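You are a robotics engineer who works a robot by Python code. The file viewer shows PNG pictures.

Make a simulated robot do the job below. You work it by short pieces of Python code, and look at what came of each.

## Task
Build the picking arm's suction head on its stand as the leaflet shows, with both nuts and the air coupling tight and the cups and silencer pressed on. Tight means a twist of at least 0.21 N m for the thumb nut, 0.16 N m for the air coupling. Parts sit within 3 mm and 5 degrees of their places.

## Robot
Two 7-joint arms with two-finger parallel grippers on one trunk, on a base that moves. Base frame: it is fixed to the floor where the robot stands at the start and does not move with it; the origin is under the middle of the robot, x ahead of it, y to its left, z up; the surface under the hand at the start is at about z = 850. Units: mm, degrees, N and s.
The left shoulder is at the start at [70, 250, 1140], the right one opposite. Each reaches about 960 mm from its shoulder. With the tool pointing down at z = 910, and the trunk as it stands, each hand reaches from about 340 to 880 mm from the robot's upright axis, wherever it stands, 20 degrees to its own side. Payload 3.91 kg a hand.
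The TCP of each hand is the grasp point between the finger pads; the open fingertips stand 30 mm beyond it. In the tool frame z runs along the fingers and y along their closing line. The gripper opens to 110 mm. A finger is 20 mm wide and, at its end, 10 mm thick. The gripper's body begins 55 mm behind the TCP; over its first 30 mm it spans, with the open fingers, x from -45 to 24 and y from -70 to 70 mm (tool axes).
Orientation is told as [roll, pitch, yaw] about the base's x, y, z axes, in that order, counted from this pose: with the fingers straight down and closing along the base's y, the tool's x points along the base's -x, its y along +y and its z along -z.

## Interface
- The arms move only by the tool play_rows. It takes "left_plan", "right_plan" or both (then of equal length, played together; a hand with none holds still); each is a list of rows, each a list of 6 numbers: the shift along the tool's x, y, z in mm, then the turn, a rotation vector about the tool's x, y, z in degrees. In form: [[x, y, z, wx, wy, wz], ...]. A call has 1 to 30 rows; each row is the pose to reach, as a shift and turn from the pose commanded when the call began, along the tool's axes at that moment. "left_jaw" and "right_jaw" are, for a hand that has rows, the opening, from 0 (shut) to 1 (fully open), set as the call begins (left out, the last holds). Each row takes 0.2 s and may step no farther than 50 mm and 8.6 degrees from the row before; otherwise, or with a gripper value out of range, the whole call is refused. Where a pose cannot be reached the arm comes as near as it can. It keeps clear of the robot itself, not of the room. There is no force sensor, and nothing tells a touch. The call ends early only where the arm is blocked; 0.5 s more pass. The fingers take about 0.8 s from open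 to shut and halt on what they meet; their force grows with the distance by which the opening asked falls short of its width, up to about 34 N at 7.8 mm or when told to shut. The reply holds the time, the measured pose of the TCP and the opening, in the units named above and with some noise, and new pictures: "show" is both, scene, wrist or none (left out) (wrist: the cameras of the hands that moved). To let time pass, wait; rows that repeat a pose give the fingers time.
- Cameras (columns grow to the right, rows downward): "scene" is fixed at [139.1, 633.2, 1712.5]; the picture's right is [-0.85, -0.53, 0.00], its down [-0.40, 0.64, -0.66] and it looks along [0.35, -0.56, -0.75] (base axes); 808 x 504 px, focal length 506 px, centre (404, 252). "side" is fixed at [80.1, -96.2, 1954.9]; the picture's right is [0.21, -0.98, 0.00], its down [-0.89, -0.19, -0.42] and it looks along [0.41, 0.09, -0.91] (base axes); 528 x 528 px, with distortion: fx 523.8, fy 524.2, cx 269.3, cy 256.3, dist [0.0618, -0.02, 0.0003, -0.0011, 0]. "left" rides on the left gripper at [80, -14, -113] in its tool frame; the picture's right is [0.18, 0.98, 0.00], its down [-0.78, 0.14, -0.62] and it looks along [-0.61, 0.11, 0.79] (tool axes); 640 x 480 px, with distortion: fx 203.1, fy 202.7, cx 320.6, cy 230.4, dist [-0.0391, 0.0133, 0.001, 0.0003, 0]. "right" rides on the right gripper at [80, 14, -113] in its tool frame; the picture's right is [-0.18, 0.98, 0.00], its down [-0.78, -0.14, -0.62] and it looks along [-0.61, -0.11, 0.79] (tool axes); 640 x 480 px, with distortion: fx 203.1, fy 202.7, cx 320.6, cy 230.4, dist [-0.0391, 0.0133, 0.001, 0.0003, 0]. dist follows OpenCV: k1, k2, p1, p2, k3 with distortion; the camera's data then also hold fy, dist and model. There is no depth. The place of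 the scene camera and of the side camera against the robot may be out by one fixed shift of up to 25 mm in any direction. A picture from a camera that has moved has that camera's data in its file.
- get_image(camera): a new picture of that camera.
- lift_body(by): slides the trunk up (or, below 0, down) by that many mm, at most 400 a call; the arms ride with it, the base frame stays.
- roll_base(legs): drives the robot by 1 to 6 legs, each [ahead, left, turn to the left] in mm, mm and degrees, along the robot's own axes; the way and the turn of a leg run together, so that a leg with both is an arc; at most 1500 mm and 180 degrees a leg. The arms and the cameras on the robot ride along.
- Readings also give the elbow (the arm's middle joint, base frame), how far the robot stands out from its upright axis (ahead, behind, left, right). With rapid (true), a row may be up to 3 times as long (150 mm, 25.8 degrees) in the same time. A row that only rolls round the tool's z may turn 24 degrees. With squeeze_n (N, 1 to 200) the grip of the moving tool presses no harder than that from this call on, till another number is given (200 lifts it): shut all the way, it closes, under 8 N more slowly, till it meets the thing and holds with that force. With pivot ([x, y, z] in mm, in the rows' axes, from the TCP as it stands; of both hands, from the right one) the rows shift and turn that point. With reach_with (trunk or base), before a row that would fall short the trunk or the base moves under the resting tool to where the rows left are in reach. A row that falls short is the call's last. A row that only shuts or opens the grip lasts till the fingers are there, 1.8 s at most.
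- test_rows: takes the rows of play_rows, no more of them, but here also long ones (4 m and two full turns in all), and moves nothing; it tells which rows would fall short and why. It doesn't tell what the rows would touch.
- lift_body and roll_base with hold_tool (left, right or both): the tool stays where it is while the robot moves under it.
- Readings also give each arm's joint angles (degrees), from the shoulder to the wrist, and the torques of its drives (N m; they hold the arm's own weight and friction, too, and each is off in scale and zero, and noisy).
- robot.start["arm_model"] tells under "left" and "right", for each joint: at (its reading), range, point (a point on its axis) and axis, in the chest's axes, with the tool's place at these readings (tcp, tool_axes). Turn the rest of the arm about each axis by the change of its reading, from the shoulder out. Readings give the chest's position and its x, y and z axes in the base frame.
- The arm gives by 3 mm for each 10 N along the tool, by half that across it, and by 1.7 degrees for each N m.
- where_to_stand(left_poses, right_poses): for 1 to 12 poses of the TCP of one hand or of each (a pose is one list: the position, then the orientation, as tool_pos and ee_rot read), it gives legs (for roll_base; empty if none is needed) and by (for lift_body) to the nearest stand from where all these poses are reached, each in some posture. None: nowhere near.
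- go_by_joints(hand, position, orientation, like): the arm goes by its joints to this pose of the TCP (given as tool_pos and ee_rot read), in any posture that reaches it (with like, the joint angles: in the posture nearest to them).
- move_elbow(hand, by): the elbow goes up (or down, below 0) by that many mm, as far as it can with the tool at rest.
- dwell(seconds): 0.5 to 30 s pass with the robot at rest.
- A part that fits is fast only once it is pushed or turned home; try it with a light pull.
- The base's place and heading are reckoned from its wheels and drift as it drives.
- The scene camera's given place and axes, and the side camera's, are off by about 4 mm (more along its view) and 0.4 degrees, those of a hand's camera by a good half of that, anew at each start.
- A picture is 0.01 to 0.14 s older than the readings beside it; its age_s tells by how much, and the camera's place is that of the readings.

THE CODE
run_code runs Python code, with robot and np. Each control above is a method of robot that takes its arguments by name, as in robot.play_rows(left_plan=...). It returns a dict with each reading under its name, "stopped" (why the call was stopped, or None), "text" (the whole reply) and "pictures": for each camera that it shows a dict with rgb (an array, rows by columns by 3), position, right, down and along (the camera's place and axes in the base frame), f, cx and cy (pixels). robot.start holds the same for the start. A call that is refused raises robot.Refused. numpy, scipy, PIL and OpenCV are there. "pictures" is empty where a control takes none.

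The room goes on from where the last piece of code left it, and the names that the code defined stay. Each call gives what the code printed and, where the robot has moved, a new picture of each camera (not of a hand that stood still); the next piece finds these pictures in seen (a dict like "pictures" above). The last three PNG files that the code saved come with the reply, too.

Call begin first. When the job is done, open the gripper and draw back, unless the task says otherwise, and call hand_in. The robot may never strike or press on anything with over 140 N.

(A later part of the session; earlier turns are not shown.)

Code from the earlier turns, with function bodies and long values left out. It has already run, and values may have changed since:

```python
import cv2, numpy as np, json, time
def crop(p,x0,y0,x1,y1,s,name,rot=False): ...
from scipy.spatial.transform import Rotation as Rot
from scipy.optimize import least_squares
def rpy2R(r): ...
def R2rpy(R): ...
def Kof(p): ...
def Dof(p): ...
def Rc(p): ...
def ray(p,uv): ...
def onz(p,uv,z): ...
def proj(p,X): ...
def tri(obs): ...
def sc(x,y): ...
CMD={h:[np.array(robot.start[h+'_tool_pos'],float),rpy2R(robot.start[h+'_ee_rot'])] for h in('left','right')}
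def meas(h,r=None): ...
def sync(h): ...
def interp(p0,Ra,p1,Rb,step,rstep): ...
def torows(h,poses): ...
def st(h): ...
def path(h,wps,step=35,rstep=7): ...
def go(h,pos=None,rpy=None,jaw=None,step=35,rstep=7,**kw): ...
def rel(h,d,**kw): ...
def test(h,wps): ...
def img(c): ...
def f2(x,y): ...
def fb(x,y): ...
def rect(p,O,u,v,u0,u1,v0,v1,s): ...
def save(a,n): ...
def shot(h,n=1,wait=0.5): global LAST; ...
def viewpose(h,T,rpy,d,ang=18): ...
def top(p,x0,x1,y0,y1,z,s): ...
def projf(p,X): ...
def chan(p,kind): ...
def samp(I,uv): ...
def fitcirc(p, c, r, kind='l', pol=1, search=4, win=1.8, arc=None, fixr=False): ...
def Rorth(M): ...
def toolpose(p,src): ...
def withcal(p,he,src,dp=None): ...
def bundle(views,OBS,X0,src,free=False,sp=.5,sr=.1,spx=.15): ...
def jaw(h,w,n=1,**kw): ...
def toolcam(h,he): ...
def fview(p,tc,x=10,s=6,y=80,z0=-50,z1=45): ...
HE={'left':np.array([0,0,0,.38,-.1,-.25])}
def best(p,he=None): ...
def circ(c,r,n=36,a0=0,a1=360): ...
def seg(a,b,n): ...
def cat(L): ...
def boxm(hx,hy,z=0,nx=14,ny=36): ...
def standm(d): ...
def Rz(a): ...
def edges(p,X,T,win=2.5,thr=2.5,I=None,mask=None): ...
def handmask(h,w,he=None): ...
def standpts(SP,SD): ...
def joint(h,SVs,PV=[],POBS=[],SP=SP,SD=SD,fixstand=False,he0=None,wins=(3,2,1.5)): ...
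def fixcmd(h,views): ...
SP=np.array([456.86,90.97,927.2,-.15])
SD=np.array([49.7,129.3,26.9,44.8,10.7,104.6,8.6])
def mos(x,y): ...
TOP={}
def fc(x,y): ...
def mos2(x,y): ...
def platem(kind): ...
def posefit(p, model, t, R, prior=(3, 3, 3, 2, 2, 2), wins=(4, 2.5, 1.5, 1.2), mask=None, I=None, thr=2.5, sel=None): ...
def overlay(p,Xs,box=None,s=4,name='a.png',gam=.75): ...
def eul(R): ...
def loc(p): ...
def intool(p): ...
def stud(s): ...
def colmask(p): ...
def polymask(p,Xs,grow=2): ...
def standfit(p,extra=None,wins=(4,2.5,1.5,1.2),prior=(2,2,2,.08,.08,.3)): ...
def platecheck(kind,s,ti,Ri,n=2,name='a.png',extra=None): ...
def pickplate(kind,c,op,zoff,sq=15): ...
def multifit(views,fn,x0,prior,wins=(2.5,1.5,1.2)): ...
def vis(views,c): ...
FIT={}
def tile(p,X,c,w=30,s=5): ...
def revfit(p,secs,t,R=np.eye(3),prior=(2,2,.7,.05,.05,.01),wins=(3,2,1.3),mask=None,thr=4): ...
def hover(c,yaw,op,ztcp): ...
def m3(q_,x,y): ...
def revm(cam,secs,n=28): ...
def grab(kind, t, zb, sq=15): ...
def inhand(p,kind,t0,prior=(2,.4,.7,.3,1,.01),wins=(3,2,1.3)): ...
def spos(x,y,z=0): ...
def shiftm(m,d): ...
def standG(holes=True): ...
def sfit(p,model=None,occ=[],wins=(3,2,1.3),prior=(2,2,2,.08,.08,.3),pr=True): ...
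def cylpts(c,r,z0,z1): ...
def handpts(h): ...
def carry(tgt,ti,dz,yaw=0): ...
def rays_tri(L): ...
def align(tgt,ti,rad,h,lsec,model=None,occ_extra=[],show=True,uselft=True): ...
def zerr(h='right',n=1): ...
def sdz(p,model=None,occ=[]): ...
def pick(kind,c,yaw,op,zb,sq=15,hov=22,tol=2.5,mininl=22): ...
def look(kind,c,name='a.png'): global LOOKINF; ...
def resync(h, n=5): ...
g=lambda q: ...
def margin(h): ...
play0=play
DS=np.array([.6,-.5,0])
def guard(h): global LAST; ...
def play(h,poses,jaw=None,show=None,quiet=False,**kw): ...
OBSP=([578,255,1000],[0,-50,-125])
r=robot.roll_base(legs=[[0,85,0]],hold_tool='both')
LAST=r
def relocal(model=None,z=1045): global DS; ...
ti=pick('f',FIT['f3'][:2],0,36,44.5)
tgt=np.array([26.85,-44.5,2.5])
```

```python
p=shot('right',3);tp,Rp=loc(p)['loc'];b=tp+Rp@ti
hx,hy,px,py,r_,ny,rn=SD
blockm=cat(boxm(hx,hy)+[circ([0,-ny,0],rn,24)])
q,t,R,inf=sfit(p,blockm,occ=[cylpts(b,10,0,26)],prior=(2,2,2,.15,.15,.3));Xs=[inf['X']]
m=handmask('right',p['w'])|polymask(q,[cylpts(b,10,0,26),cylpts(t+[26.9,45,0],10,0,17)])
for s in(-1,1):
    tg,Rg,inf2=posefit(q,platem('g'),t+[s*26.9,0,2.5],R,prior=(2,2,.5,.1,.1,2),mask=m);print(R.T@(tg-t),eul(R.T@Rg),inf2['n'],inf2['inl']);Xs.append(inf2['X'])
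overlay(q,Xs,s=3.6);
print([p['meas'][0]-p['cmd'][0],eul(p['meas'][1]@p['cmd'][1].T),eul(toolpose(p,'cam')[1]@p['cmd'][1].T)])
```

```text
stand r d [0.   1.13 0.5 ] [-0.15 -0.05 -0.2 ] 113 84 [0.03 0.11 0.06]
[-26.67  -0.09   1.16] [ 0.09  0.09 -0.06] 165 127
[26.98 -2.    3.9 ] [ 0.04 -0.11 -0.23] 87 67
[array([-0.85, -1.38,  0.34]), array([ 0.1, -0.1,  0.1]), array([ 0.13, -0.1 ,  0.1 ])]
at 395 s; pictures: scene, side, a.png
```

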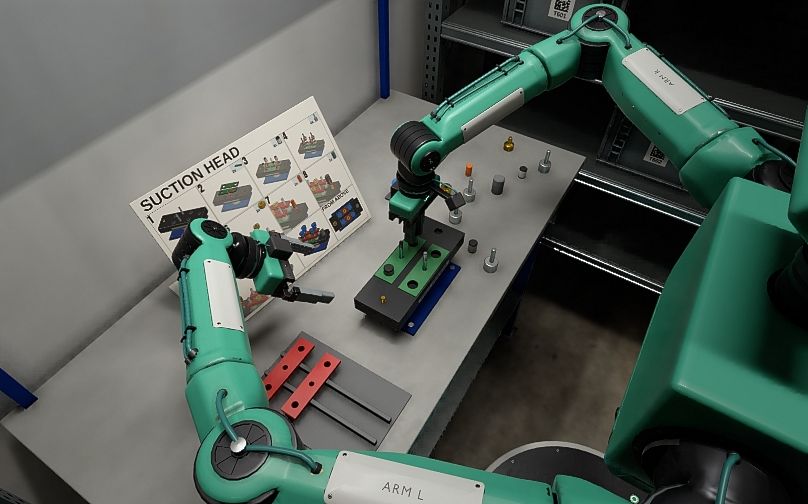

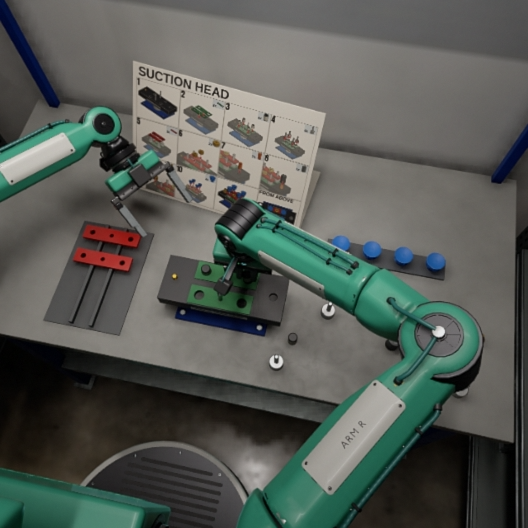

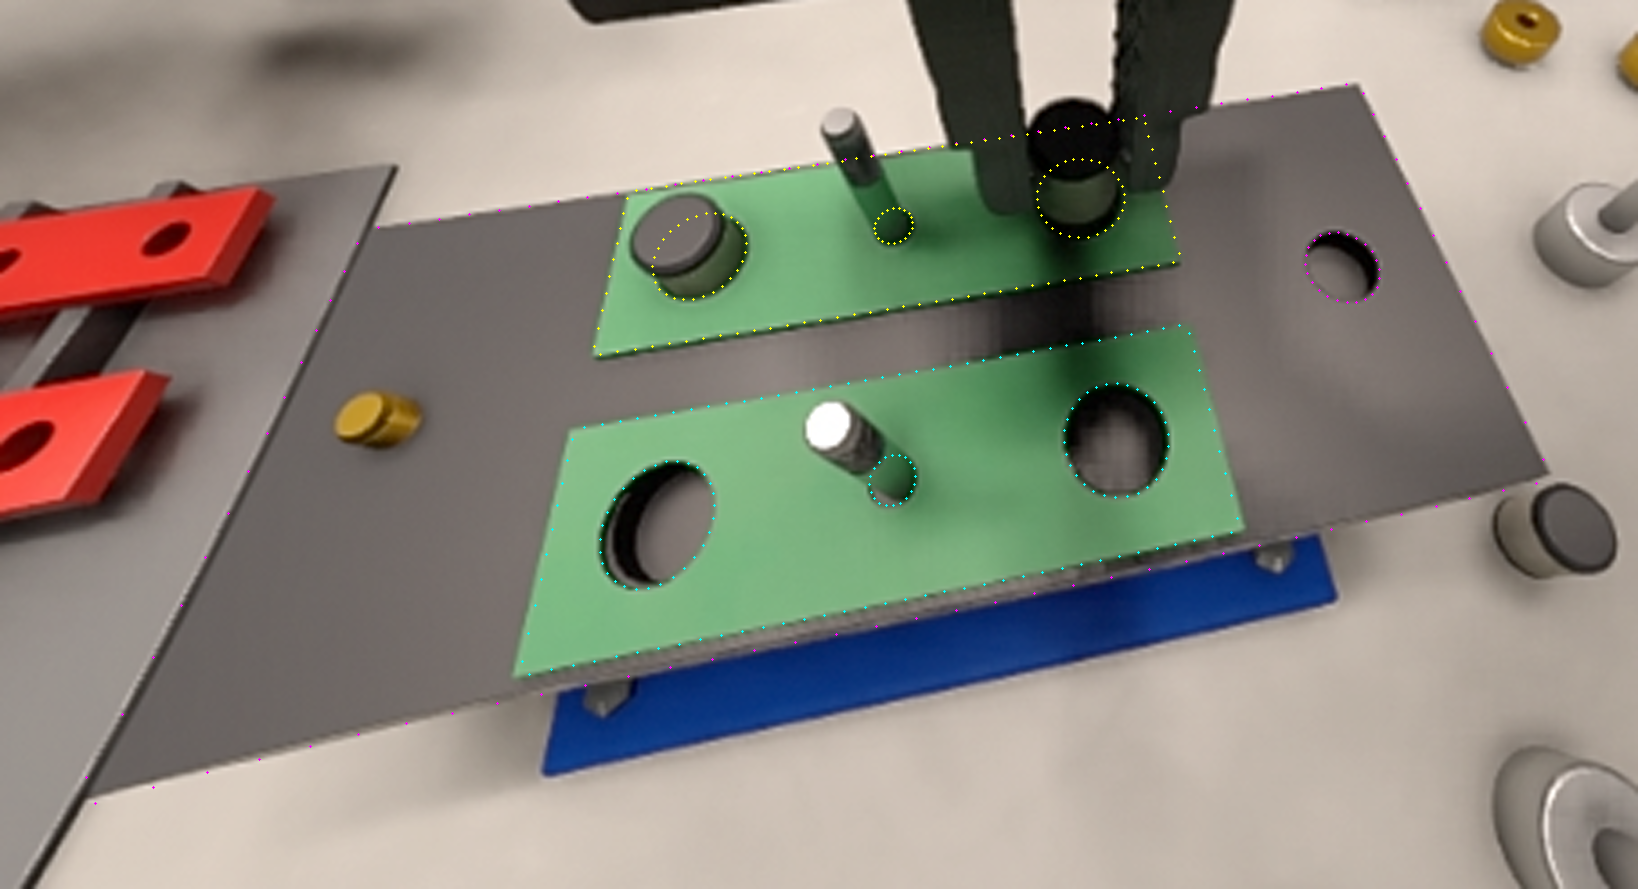

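```python
rel('right',[0,0,55],step=15,quiet=True)
V=[]
for pos,rpy in [([500,70,1040],[0,0,0]),([470,30,1040],[0,-20,0]),([520,70,1035],[0,15,0]),([470,110,1040],[0,0,75]),([455,70,1040],[0,0,-60])]:
    go('right',pos,rpy);V.append(shot('right',2))
def gask(g): return cat(boxm(20,65,0,10,30)+[circ([0,45,0],g,30),circ([0,-45,0],g,30)])
def scenefit(V,occ,free_z=True,wins=(3,2,1.3)):
    nv=len(V)
    x0=np.concatenate([[hx,hy,ny,rn],[-27,.3,2.5,0,0,0],[27,-.5,2.5,0,0,0],[20,65,45,10.55],np.zeros(6*nv)])
    pr=np.concatenate([[1,1,1,1],[1,2,2,1,1,1]*2,[.2,.3,.05,.2],[1,1,1,.08,.08,.1]*nv]);x=x0.copy()
    def W(x):
        L=[cat(boxm(x[0],x[1])+[circ([0,-x[2],0],x[3],24)])]
        for o in(4,10):
            Xm,Tm=cat(boxm(x[16],x[17],0,10,30)+[circ([0,b*x[18],0],x[19],30) for b in(1,-1)]);Q=Rot.from_rotvec(x[o+3:o+6],degrees=True).as_matrix();L.append((Xm@Q.T+x[o:o+3],Tm@Q.T))
        Xs,Ts=cat(L);return Xs@Rz(SP[3]).T+SP[:3],Ts@Rz(SP[3]).T
    for p in V: best(p)
    cam=lambda i,x:withcal(V[i],HE[V[i]['hand']],'best',x[20+6*i:26+6*i])
    for win in wins:
        Xs,Ts=W(x);E=[edges(cam(i,x),Xs,Ts,win,4,mask=handmask(p['hand'],p['w'])|polymask(cam(i,x),occ+[cylpts(p['best'][0]+p['best'][1]@ti,10,0,26)])) for i,p in enumerate(V)]
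        def f(x):
            Xs,_=W(x);r=np.concatenate([((projf(cam(i,x),Xs[ok])-e[ok])*n[ok]).sum(1) for i,(e,n,ok) in enumerate(E)])/.3
            return np.concatenate([np.sign(r)*np.sqrt(np.log1p(r*r)),(x-x0)/pr])
        x=least_squares(f,x,max_nfev=12).x
    print('block',x[:4],'\nnear',x[4:10],'\nfar',x[10:16],'\ngasket',x[16:20]);print(x[20:].reshape(-1,6));return x,W(x)[0],[cam(i,x) for i in range(nv)]
x,Xs,cams=scenefit(V,[cylpts(spos(26.9,45),10,0,17)])
save(np.vstack([np.hstack([top(c_,400,515,10,175,SP[2]+2.5,5) for c_ in cams[i:i+2]]) for i in(0,3)]),'a.png')
overlay(cams[1],[Xs],s=4,name='b.png');
```

```text
r t 397.4 pos [ 500.3   69.8 1039.9] rpy [ 0.1 -0.1  0.1] err [ 0.3 -0.2 -0.1] [ 0.1 -0.1  0.1] w 19.1
     elbow [305.6, -243.0, 1303.2] margin 247 [106.8, 32.2, -109.1, 97.9, 102.7, -78.2, 61.9]
r t 398.9 pos [ 468.9   29.3 1039.2] rpy [ -0.2 -20.    0.2] err [-1.1 -0.7 -0.8] [-0.19 -0.    0.13] w 19.1
     elbow [259.7, -301.7, 1307.7] margin 188 [110.5, 42.3, -112.7, 117.2, 79.5, -70.1, 76.5]
r t 401.5 pos [ 521.1   70.1 1034.5] rpy [ 0.1 14.9  0.1] err [ 1.1  0.1 -0.5] [ 0.1  -0.1   0.07] w 19.1
     elbow [326.8, -207.6, 1285.1] margin 278 [102.9, 26.7, -108.4, 82.8, 114.9, -88.3, 51.5]
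r t 405.3 pos [ 469.4  107.8 1039.4] rpy [-0.2  0.  74.8] err [-0.6 -2.2 -0.6] [-0.05 -0.19 -0.2 ] w 19.1
     elbow [317.3, -227.6, 1286.0] margin 267 [102.5, 29.9, -103.0, 101.9, 99.0, -81.2, -4.8]
r t 410.6 pos [ 455.4   68.6 1040. ] rpy [ -0.1  -0.1 -60. ] err [ 0.4 -1.4  0. ] [-0.14  0.04 -0.  ] w 19.1
     elbow [294.3, -258.2, 1318.2] margin 236 [109.8, 34.2, -111.6, 106.5, 102.9, -76.1, 127.6]
block [ 49.8  129.76 104.56   8.8 ] 
near [-27.86   0.52   3.04   0.07   0.44  -0.01] 
far [26.96 -0.79  3.27 -0.07 -1.94 -0.34] 
gasket [19.95 65.88 44.94 10.67]
[[-0.18 -0.3   0.61  0.01 -0.02  0.03]
 [-0.86 -0.05  0.07 -0.12  0.   -0.01]
 [ 0.84  0.39 -0.17  0.04  0.    0.02]
 [ 0.   -0.56  0.38  0.03  0.02 -0.07]
 [-0.03  0.47  0.27 -0.06  0.03  0.05]]
at 411 s; pictures: scene, right, side, a.png, b.png
```

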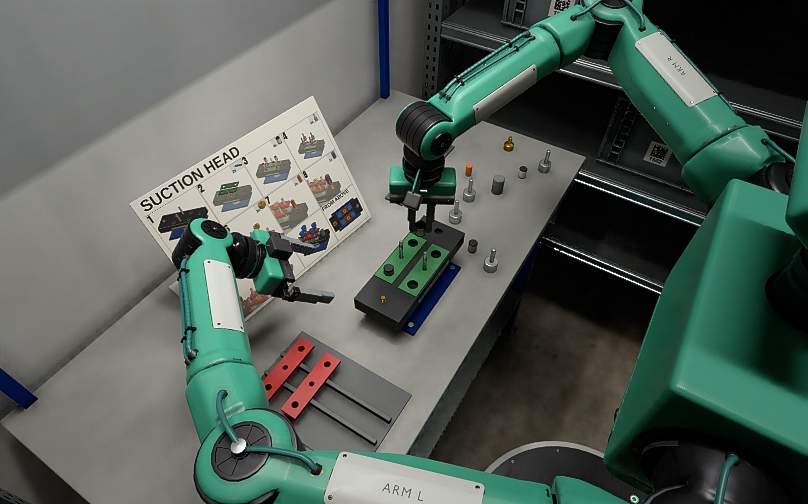

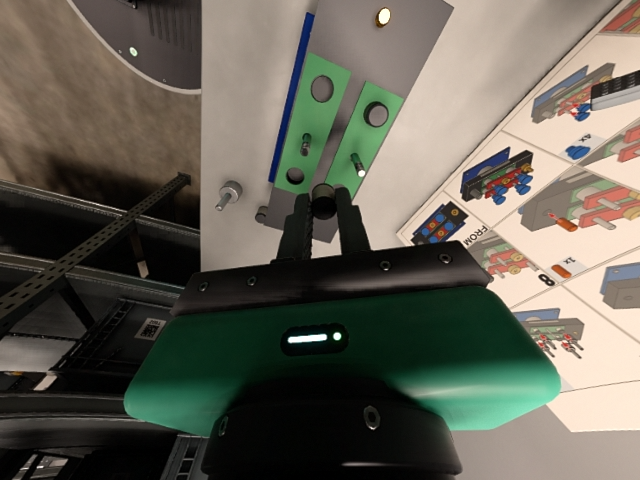

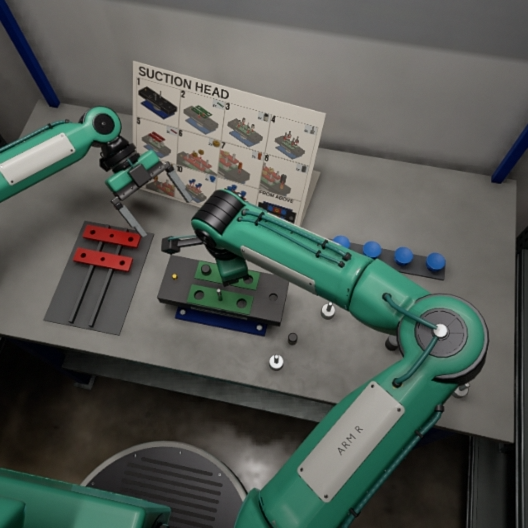

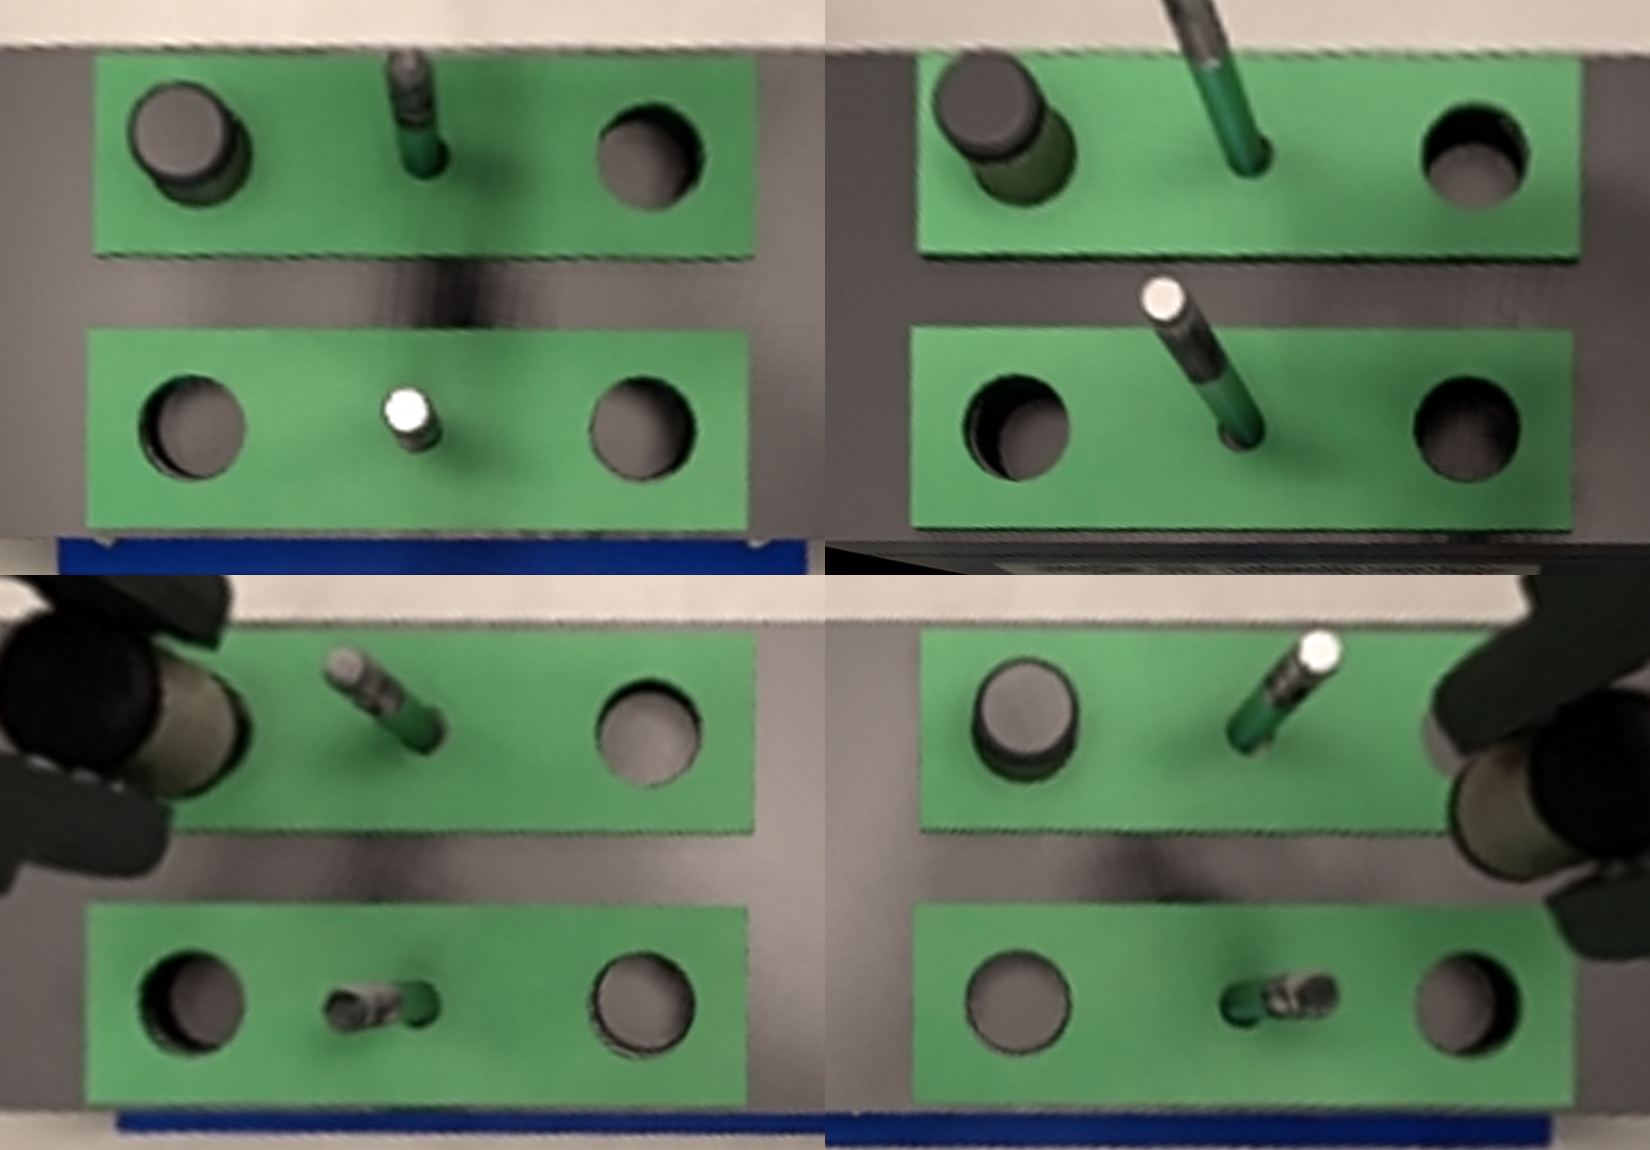

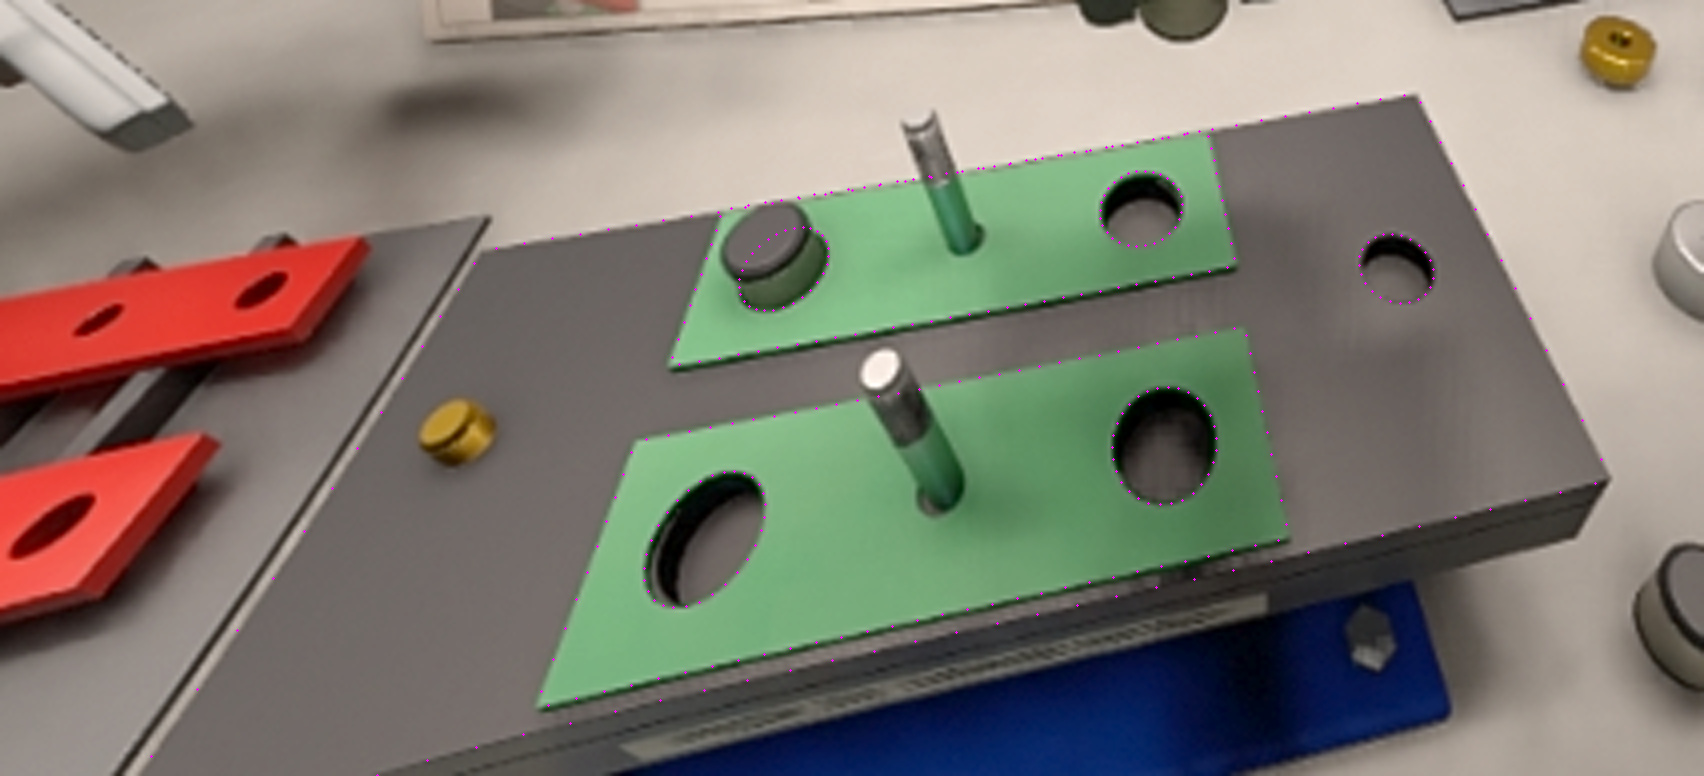

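```python
SD=np.array([49.85,129.8,27,45,10.7,104.7,8.8]);GO={-1:(-27.8,.5),1:(27.,-.8)}
FILLED={(1,1)}
def standG(holes=True):
    hx,hy,px,py,r,ny,rn=SD
    L=boxm(hx,hy)+[circ([0,-ny,0],rn,24)]
    for s in(-1,1):
        L+=[shiftm(m,[*GO[s],2.8]) for m in boxm(19.95,65.9,0,8,20)]
        L+=[circ([GO[s][0],GO[s][1]+b*45,2.8],10.65,24) for b in(1,-1) if (s,b) not in FILLED]
    return cat(L)
def occs(): return [cylpts(spos(27*s,45*b),OCC[0],0,OCC[1]) for s,b in FILLED]
OCC=(10,17)
def ralign(tgt,ti,rad,h,model=None,name='a.png',yawi=None):
    p=shot('right',2);tp,Rp=loc(p)['loc'];b=tp+Rp@ti
    q,t,R,inf=sfit(p,model,occ=[cylpts(b,rad,0,h)]+occs())
    d=t+R@tgt-b;print('  move',d)
    im=tile(q,[inf['X'],circ(b,rad,24)[0],circ(t+R@tgt,rad,24)[0]],b,w=60,s=5)
    if name: save(im,name)
    return d,im
def servo(tgt,ti,rad,h,gap=2.0,tol=.3,model=None,n=4):
    for i in range(n):
        d,im=ralign(tgt,ti,rad,h,model)
        assert np.hypot(d[0],d[1])<4
        if np.hypot(d[0],d[1])<tol and abs(d[2]+gap)<1: break
        rel('right',[d[0]*.85,d[1]*.85,d[2]+gap],step=3,quiet=True)
    else: d,im=ralign(tgt,ti,rad,h,model)
    return d,im
def descend(steps,tgt,ti,rad,h,model=None,lag=1.3):
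    # returns the part's bottom over the target plane, stops when the hand lags
    z0=None
    d,_=ralign(tgt,ti,rad,h,model,name=None);z0=d[2];c0=CMD['right'][0][2]
    for dz in steps:
        rel('right',[0,0,-dz],step=1.5,quiet=True)
        d,im=ralign(tgt,ti,rad,h,model,name=None);lg=(c0-CMD['right'][0][2])-(d[2]-z0)
        print('     depth',round(d[2],2),'lag',round(lg,2),'tq',LAST['right_joint torques'])
        if lg>lag: break
    return d,im
tgt=np.array([26.9,-45.4,2.8])
carry(spos(*tgt),ti,5)
d,im1=servo(tgt,ti,9.9,26)
d,im2=descend([4,4,4,2,1.5],tgt,ti,9.9,26)
save(np.hstack([im1,im2]),'a.png')
```

```text
stand r d [ 0.77  0.2  -0.52] [ 0.06  0.07 -0.13] 252 194 [0.02 0.03 0.04]
  move [ 0.89  0.2  -5.6 ]
  stand r d [ 0.78  0.81 -0.58] [ 0.09 -0.01 -0.08] 254 207 [0.02 0.03 0.04]
  move [ 0.16  0.66 -2.04]
  stand r d [ 0.92  1.4  -0.67] [ 0.09 -0.   -0.08] 254 205 [0.02 0.03 0.04]
  move [ 0.17  0.68 -2.1 ]
  stand r d [1.08 0.54 0.27] [ 0.15  0.01 -0.13] 258 215 [0.02 0.03 0.04]
  move [ 0.15 -0.8  -1.11]
  stand r d [0.89 0.68 0.15] [ 0.16  0.02 -0.12] 256 212 [0.02 0.03 0.04]
  move [-0.17  0.02 -2.13]
  stand r d [0.91 0.63 0.19] [ 0.16  0.01 -0.12] 257 200 [0.02 0.03 0.04]
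  move [-0.15 -0.03 -2.09]
  stand r d [ 0.44  0.73 -0.72] [-0.08  0.06 -0.18] 253 207 [0.02 0.03 0.04]
  move [-0.65  0.09  1.17]
     depth 1.17 lag 0.73 tq [24.29, -2.27, 9.48, -1.7, 0.42, -0.06, 0.01]
  stand r d [ 1.06  0.64 -0.86] [-0.02  0.01 -0.16] 246 210 [0.02 0.03 0.03]
  move [-0.04 -0.03  5.  ]
     depth 5.0 lag 0.9 tq [23.75, -1.92, 10.19, -1.36, 0.49, -0.09, 0.08]
  stand r d [ 0.46  0.84 -0.39] [ 0.    0.05 -0.14] 248 201 [0.02 0.03 0.03]
  move [-0.58  0.17  9.44]
     depth 9.44 lag 0.47 tq [23.65, -1.94, 10.17, -1.37, 0.48, -0.02, 0.01]
  stand r d [ 0.86  0.71 -1.02] [-0.03  0.05 -0.17] 246 203 [0.02 0.03 0.03]
  move [-0.22  0.07 10.83]
     depth 10.83 lag 1.07 tq [23.89, -2.75, 10.1, -1.0, 0.49, -0.05, 0.05]
  stand r d [ 1.17  0.59 -1.01] [-0.03  0.08 -0.17] 238 201 [0.02 0.03 0.03]
  move [ 0.09 -0.07 12.33]
     depth 12.33 lag 1.08 tq [22.7, -2.16, 9.34, -0.66, 0.45, -0.01, -0.07]
at 427 s; pictures: scene, right, side, a.png
```

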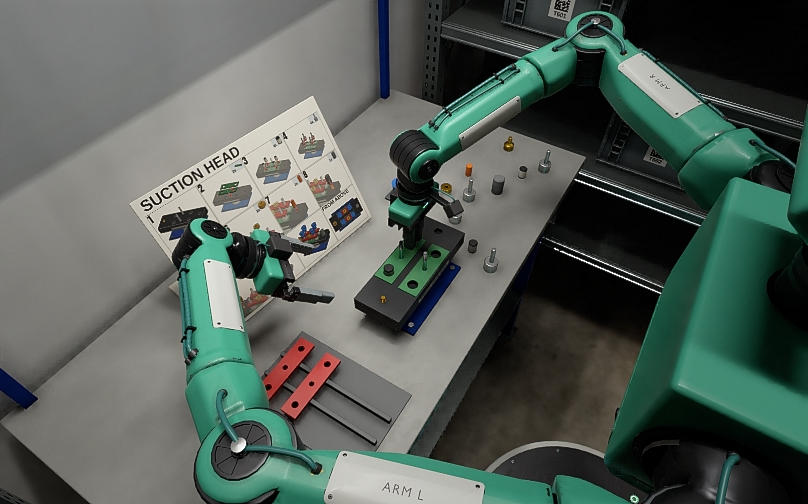

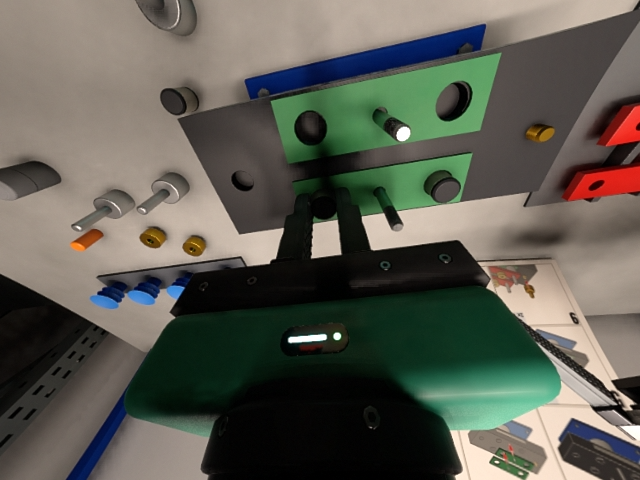

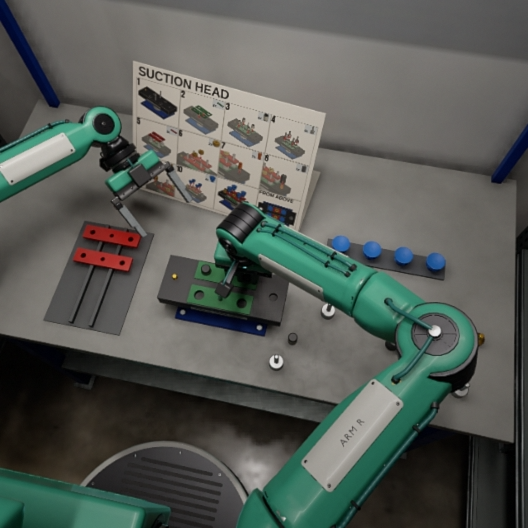

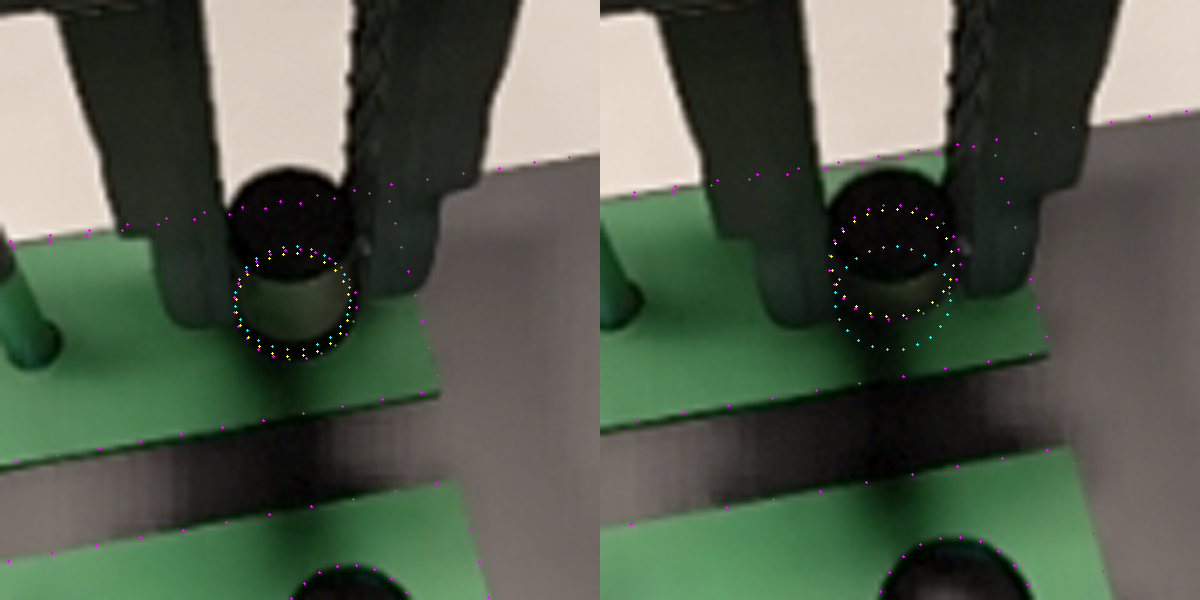

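```python
def release(op,up=60):
    jaw('right',op,quiet=True);p=shot('right',1);im=tile(intool(p),[],[0,0,30],w=60,s=5)
    rel('right',[0,0,25],step=8,quiet=True);rel('right',[0,0,up-25],step=20,quiet=True);return im
release(30);FILLED.add((1,-1))
ti=pick('f',FIT['f4'][:2],0,36,44.5)
assert 18<LAST['right_width']<21
print(LAST['right_elbow'],margin('right'),LAST['right_joint angles'])
tgt=np.array([-27.4,45.25,2.8])
carry(spos(*tgt),ti,5)
d,im1=servo(tgt,ti,9.9,26)
d,im2=descend([4,4,4,2,1.3],tgt,ti,9.9,26,lag=1.6)
save(np.hstack([im1,im2]),'a.png')
```

```text
look [ 401.81 -360.38  849.45] d [-0.39  0.73  0.75] 44 38 [0.19 0.06 0.39] free-cmd [ 0.1  -0.47 -1.3 ]
r t 445.7 pos [ 401.9 -362.8  893.9] rpy [-0.1 -0.1 -0.2] err [ 0.09 -2.42 -0.05] [-0.1 -0.1 -0.2] w 18.9
inhand [ 0.02 -0.41 45.04] [0.39 0.06 0.  ] 42 26 [0.23 0.11 0.53] w 18.9
inhand [ 0.2  -0.16 44.73] [-0.03  0.02 -0.  ] 42 31 [0.22 0.08 0.53] w 18.9
[47.1, -439.2, 1218.1] 62.69999999999999 [97.6, 81.6, -112.0, 97.9, 88.8, -75.3, 16.4]
  stand r d [-0.18  0.16  0.16] [ 0.03  0.11 -0.04] 199 183 [0.03 0.04 0.05]
  move [-0.31  0.25 -4.77]
  stand r d [-0.33  0.43 -0.24] [ 0.04  0.15 -0.07] 194 179 [0.04 0.05 0.05]
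  move [-0.15  0.3  -2.37]
  stand r d [-0.12  0.32  0.27] [ 0.03  0.13 -0.08] 193 176 [0.03 0.05 0.05]
  move [ 0.18 -0.04 -1.51]
  stand r d [-0.15  0.33  0.26] [ 0.03  0.12 -0.08] 191 176 [0.03 0.05 0.05]
  move [ 0.15 -0.04 -1.52]
  stand r d [0.12 0.46 0.14] [ 0.03  0.21 -0.08] 190 176 [0.03 0.05 0.05]
  move [0.43 0.07 2.4 ]
     depth 2.4 lag 0.07 tq [23.65, -1.44, 10.54, -0.42, 0.44, 0.0, -0.07]
  stand r d [-0.48  0.62  0.17] [ 0.07  0.07 -0.02] 168 151 [0.03 0.05 0.05]
  move [-0.32  0.2   6.4 ]
     depth 6.4 lag 0.08 tq [22.84, -1.62, 9.83, 0.38, 0.84, -0.08, -0.01]
  stand r d [-0.42  0.23 -0.22] [ 0.08  0.12 -0.1 ] 168 154 [0.03 0.05 0.05]
  move [-0.21 -0.15 10.04]
     depth 10.04 lag 0.44 tq [22.06, -1.19, 9.2, 0.94, 0.98, -0.15, 0.01]
  stand r d [-0.45  0.11  0.38] [ 0.07  0.07 -0.12] 166 153 [0.04 0.05 0.05]
  move [-0.23 -0.22 12.6 ]
     depth 12.6 lag -0.12 tq [22.93, -1.85, 9.45, 0.15, 0.67, 0.07, -0.08]
  stand r d [-0.57  0.33 -0.71] [ 0.07  0.09 -0.09] 165 153 [0.03 0.05 0.05]
  move [-0.24 -0.11 12.82]
     depth 12.82 lag 0.95 tq [22.07, -1.15, 9.25, -0.48, 0.39, -0.14, -0.01]
at 473 s; pictures: scene, right, side, c.png, a.png
```

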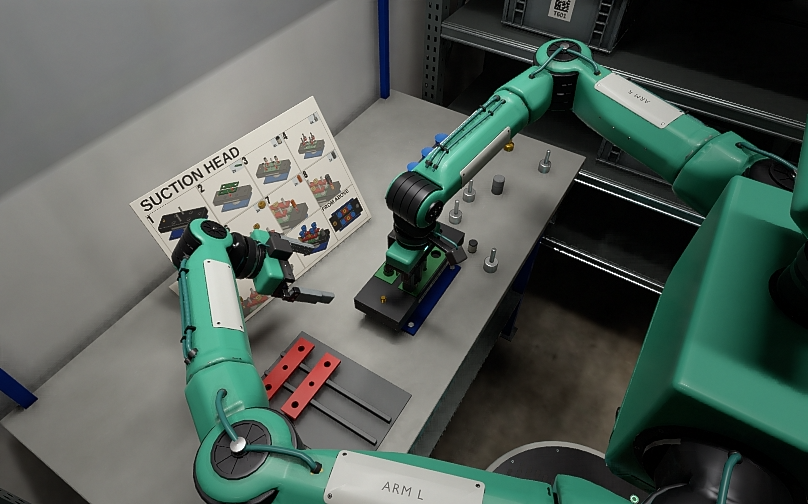

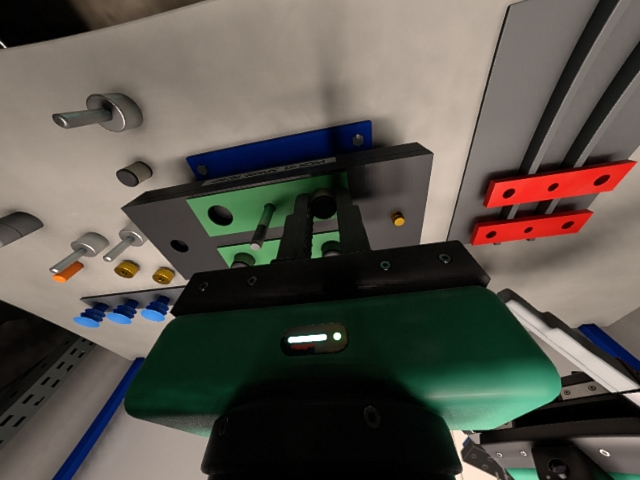

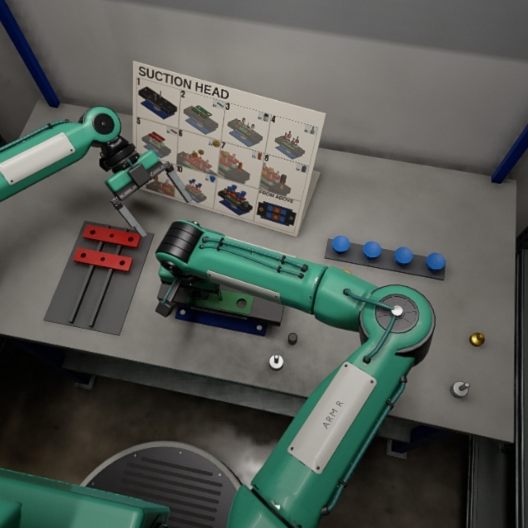

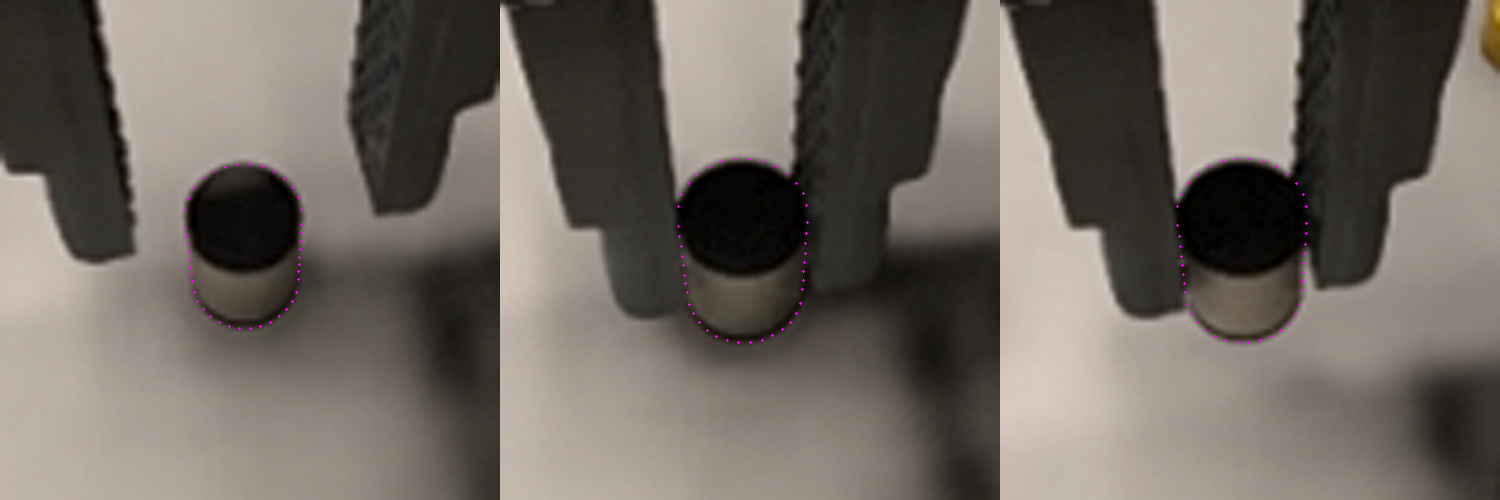

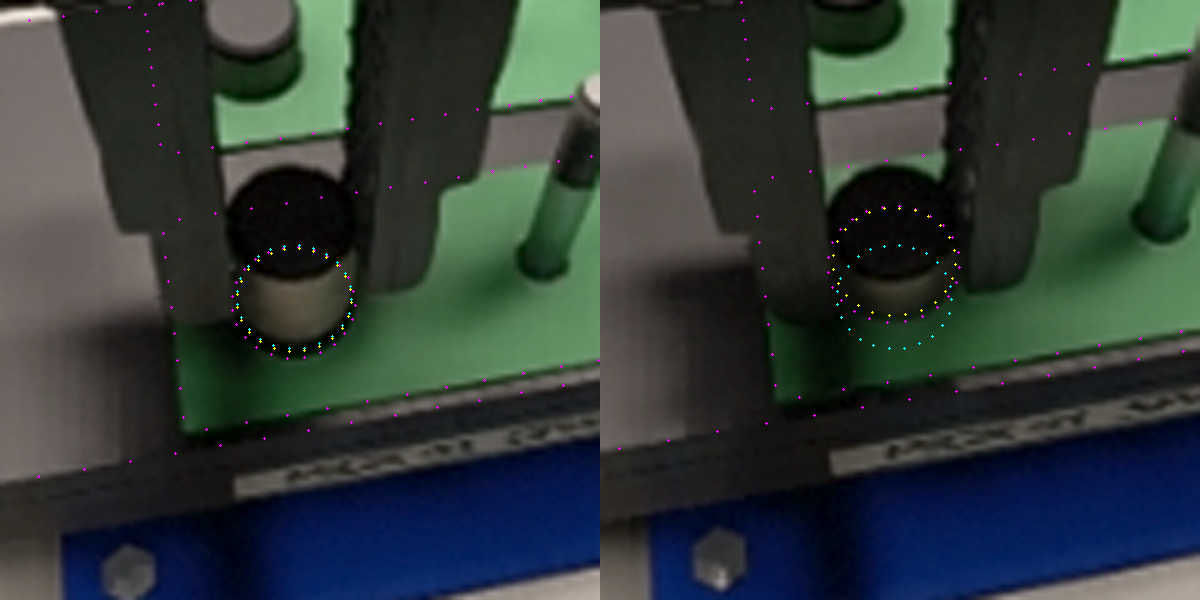

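```python
release(30);FILLED.add((-1,1))
ti=pick('f',np.array([397.4,-67.8]),75,34,44.5)
assert 18<LAST['right_width']<21
print(LAST['right_elbow'],margin('right'),LAST['right_joint angles'])
tgt=np.array([-27.4,-44.8,2.8])
carry(spos(*tgt),ti,5)
d,im1=servo(tgt,ti,9.9,26)
d,im2=descend([4,4,4,2,1.3],tgt,ti,9.9,26,lag=1.6)
save(np.hstack([im1,im2]),'a.png')
```

```text
look [396.24 -67.59 849.58] d [-1.16  0.21  0.88] 44 35 [0.09 0.18 0.39] free-cmd [ 0.53 -0.69 -0.96]
r t 486.9 pos [396.9 -68.1 892.4] rpy [-0.2  0.2 75. ] err [ 0.66 -0.51 -1.68] [-0.24 -0.14  0.  ] w 19.2
inhand [ 0.23 -0.22 44.71] [-0.09  0.39 -0.  ] 41 28 [0.23 0.1  0.53] w 19.2
inhand [ 0.44 -0.21 44.27] [-0.01  0.15 -0.  ] 38 21 [0.25 0.08 0.59] w 19.2
[199.8, -374.6, 1201.4] 118.69999999999999 [87.0, 57.9, -101.1, 118.0, 81.7, -78.8, -13.9]
  stand r d [-0.6   0.69 -0.2 ] [ 0.14  0.18 -0.07] 180 156 [0.04 0.05 0.05]
  move [-0.63  0.58 -5.22]
  stand r d [-0.38  1.27 -0.44] [-0.12  0.16 -0.14] 176 156 [0.04 0.06 0.05]
  move [ 0.08  0.72 -2.05]
  stand r d [-0.38  0.36 -0.36] [ 0.01  0.16 -0.16] 170 144 [0.04 0.06 0.05]
  move [-0.   -0.8  -2.02]
  stand r d [-0.66  0.71 -0.44] [ 0.    0.15 -0.14] 172 149 [0.03 0.06 0.05]
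  move [-0.25  0.17 -2.08]
  stand r d [-0.85  0.78 -0.54] [-0.01  0.15 -0.16] 171 147 [0.03 0.06 0.05]
  move [-0.24  0.11 -2.09]
  stand r d [-0.86  0.79 -0.5 ] [-0.01  0.13 -0.14] 172 147 [0.03 0.06 0.05]
  move [-0.24  0.11 -2.06]
  stand r d [ 0.09  0.7  -0.79] [-0.16  0.09 -0.25] 167 149 [0.04 0.07 0.05]
  move [0.61 0.1  1.75]
     depth 1.75 lag 0.19 tq [21.74, -1.11, 9.7, -0.4, 0.41, -0.06, -0.01]
  stand r d [-0.54  0.64 -0.44] [-0.18  0.15 -0.24] 152 127 [0.04 0.07 0.05]
  move [-0.01  0.06  6.14]
     depth 6.14 lag -0.19 tq [21.68, -1.61, 9.72, 0.22, 0.64, -0.1, 0.05]
  stand r d [-0.48  0.64 -0.59] [-0.15  0.12 -0.18] 150 126 [0.04 0.08 0.05]
  move [0.02 0.06 9.96]
     depth 9.96 lag -0.01 tq [21.19, -1.21, 9.43, 0.18, 0.64, -0.08, 0.02]
  stand r d [-0.42  0.66 -0.92] [-0.12  0.07 -0.19] 144 116 [0.04 0.08 0.06]
  move [ 0.08  0.05 11.58]
     depth 11.58 lag 0.37 tq [21.08, -1.1, 9.67, 1.09, 0.67, -0.15, 0.04]
  stand r d [-0.46  0.63 -1.33] [-0.07  0.09 -0.19] 141 119 [0.04 0.08 0.06]
  move [ 0.07 -0.03 12.44]
     depth 12.44 lag 0.81 tq [19.64, -1.63, 8.21, 0.33, 0.71, -0.09, 0.01]
at 508 s; pictures: scene, right, side, c.png, a.png
```

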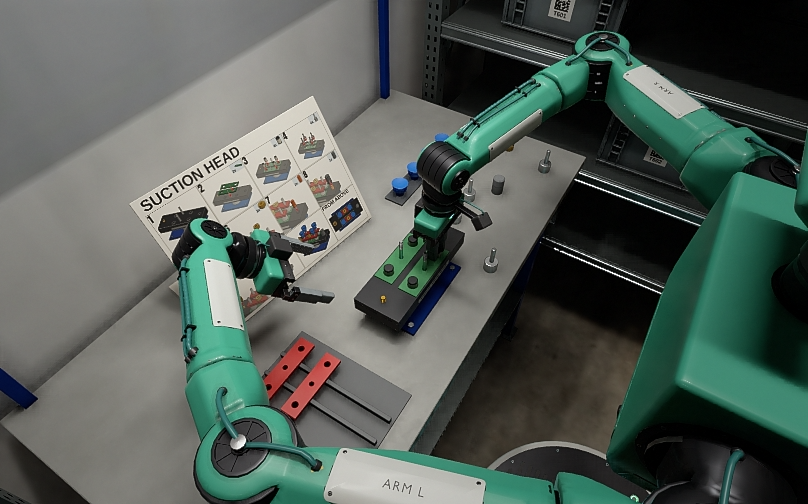

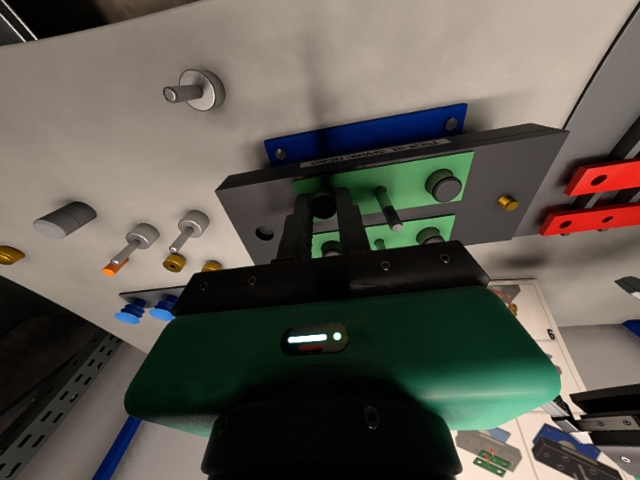

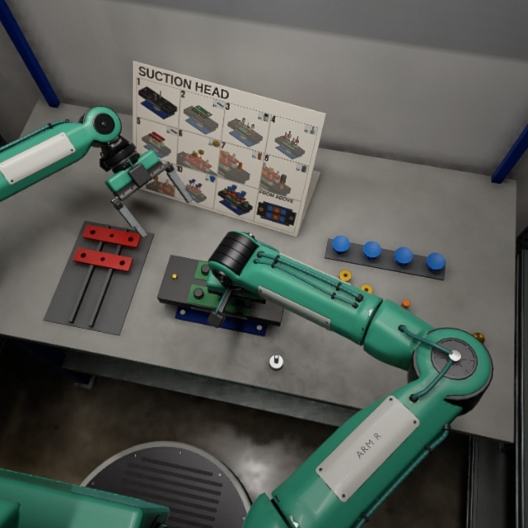

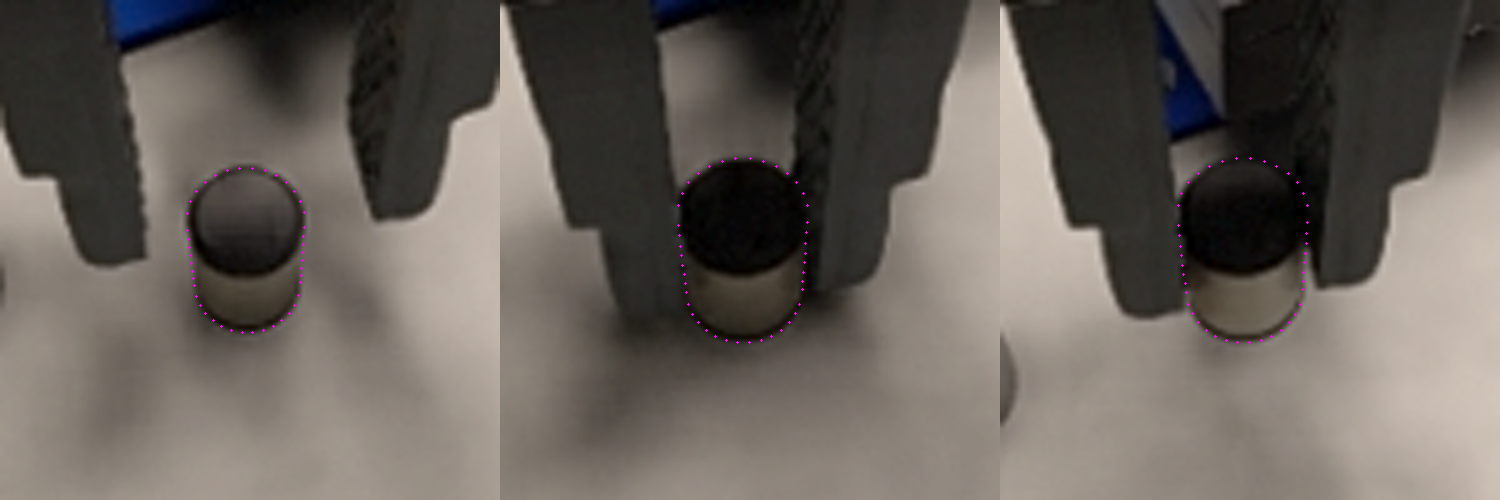

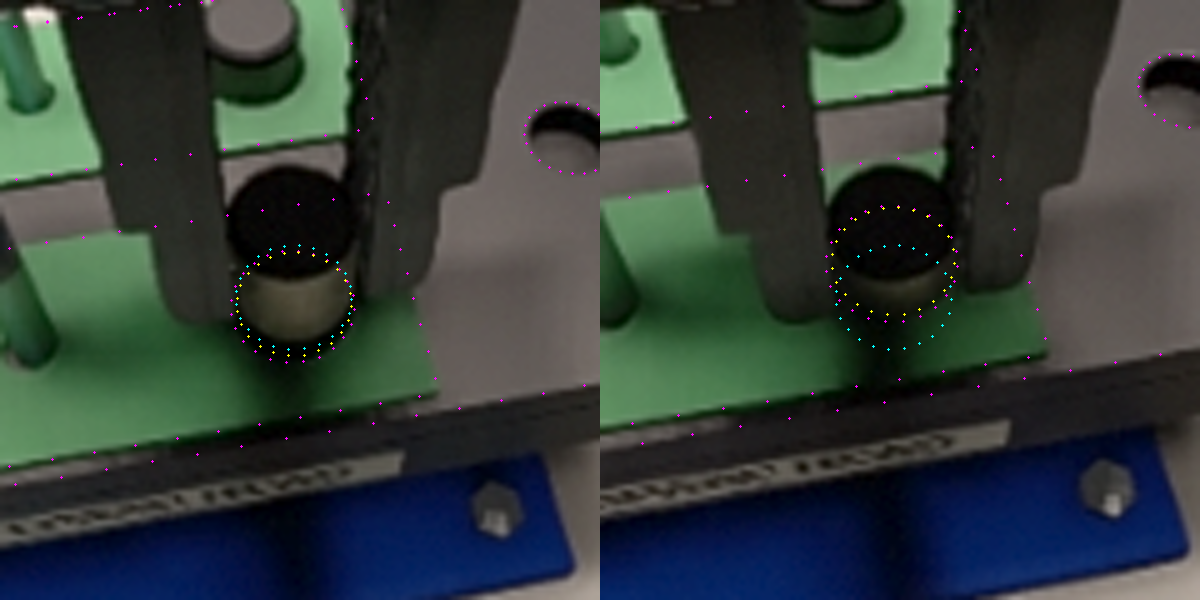

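```python
release(30,80);FILLED.add((-1,-1))
V=[]
for pos,rpy in [([500,70,1025],[0,0,0]),([520,90,1025],[0,12,0]),([470,115,1025],[0,0,70]),([455,60,1025],[0,0,-55]),([485,85,1025],[0,0,0])]:
    go('right',pos,rpy,jaw=100,quiet=True);V.append(shot('right',2))
ti=np.array([0,0,-200.])
x,Xs,cams=scenefit(V,occs())
GO={-1:tuple(x[4:6]),1:tuple(x[10:12])}
FP={};tiles=[]
for s,b in sorted(FILLED):
    c0=spos(27*s,45*b)
    xx,mod=multifit(cams,lambda x:[(x[2],SP[2]+3,x[3],3,1)],[c0[0],c0[1],9.9,SP[2]+15.5],[.7,.7,.2,1],wins=(2,1.3))
    FP[s,b]=Rz(SP[3]).T@(np.array([xx[0],xx[1],xx[3]])-SP[:3]);print(s,b,FP[s,b],xx[2]);tiles.append(tile(cams[0],[mod(cams[0],xx)[0]],c0+[0,0,10],w=25,s=7))
save(np.hstack(tiles),'a.png');save(top(cams[1],400,515,10,175,SP[2]+15,6),'b.png')
```

```text
block [ 49.78 129.6  104.25   8.74] 
near [-27.8    0.48   5.43   0.3    2.68   0.24] 
far [26.51 -0.44  6.21  0.24 -5.28  0.03] 
gasket [19.81 65.05 45.   10.51]
[[-0.01 -0.6   0.07 -0.05  0.03 -0.  ]
 [ 0.04  0.23  0.28  0.05  0.03 -0.09]
 [ 0.15  0.14  0.48 -0.06  0.01 -0.03]
 [ 0.23 -0.8  -0.1   0.05 -0.02 -0.01]
 [ 0.08 -0.43 -0.29  0.06  0.   -0.07]]
-1 -1 [-27.44 -44.1   15.57] 10.40339628776074
-1 1 [-27.93  45.2   15.8 ] 10.505155693827394
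1 -1 [ 26.35 -44.93  16.04] 10.326143896287876
1 1 [26.23 44.21 17.36] 10.21346125156102
at 524 s; pictures: scene, right, side, a.png, b.png
```

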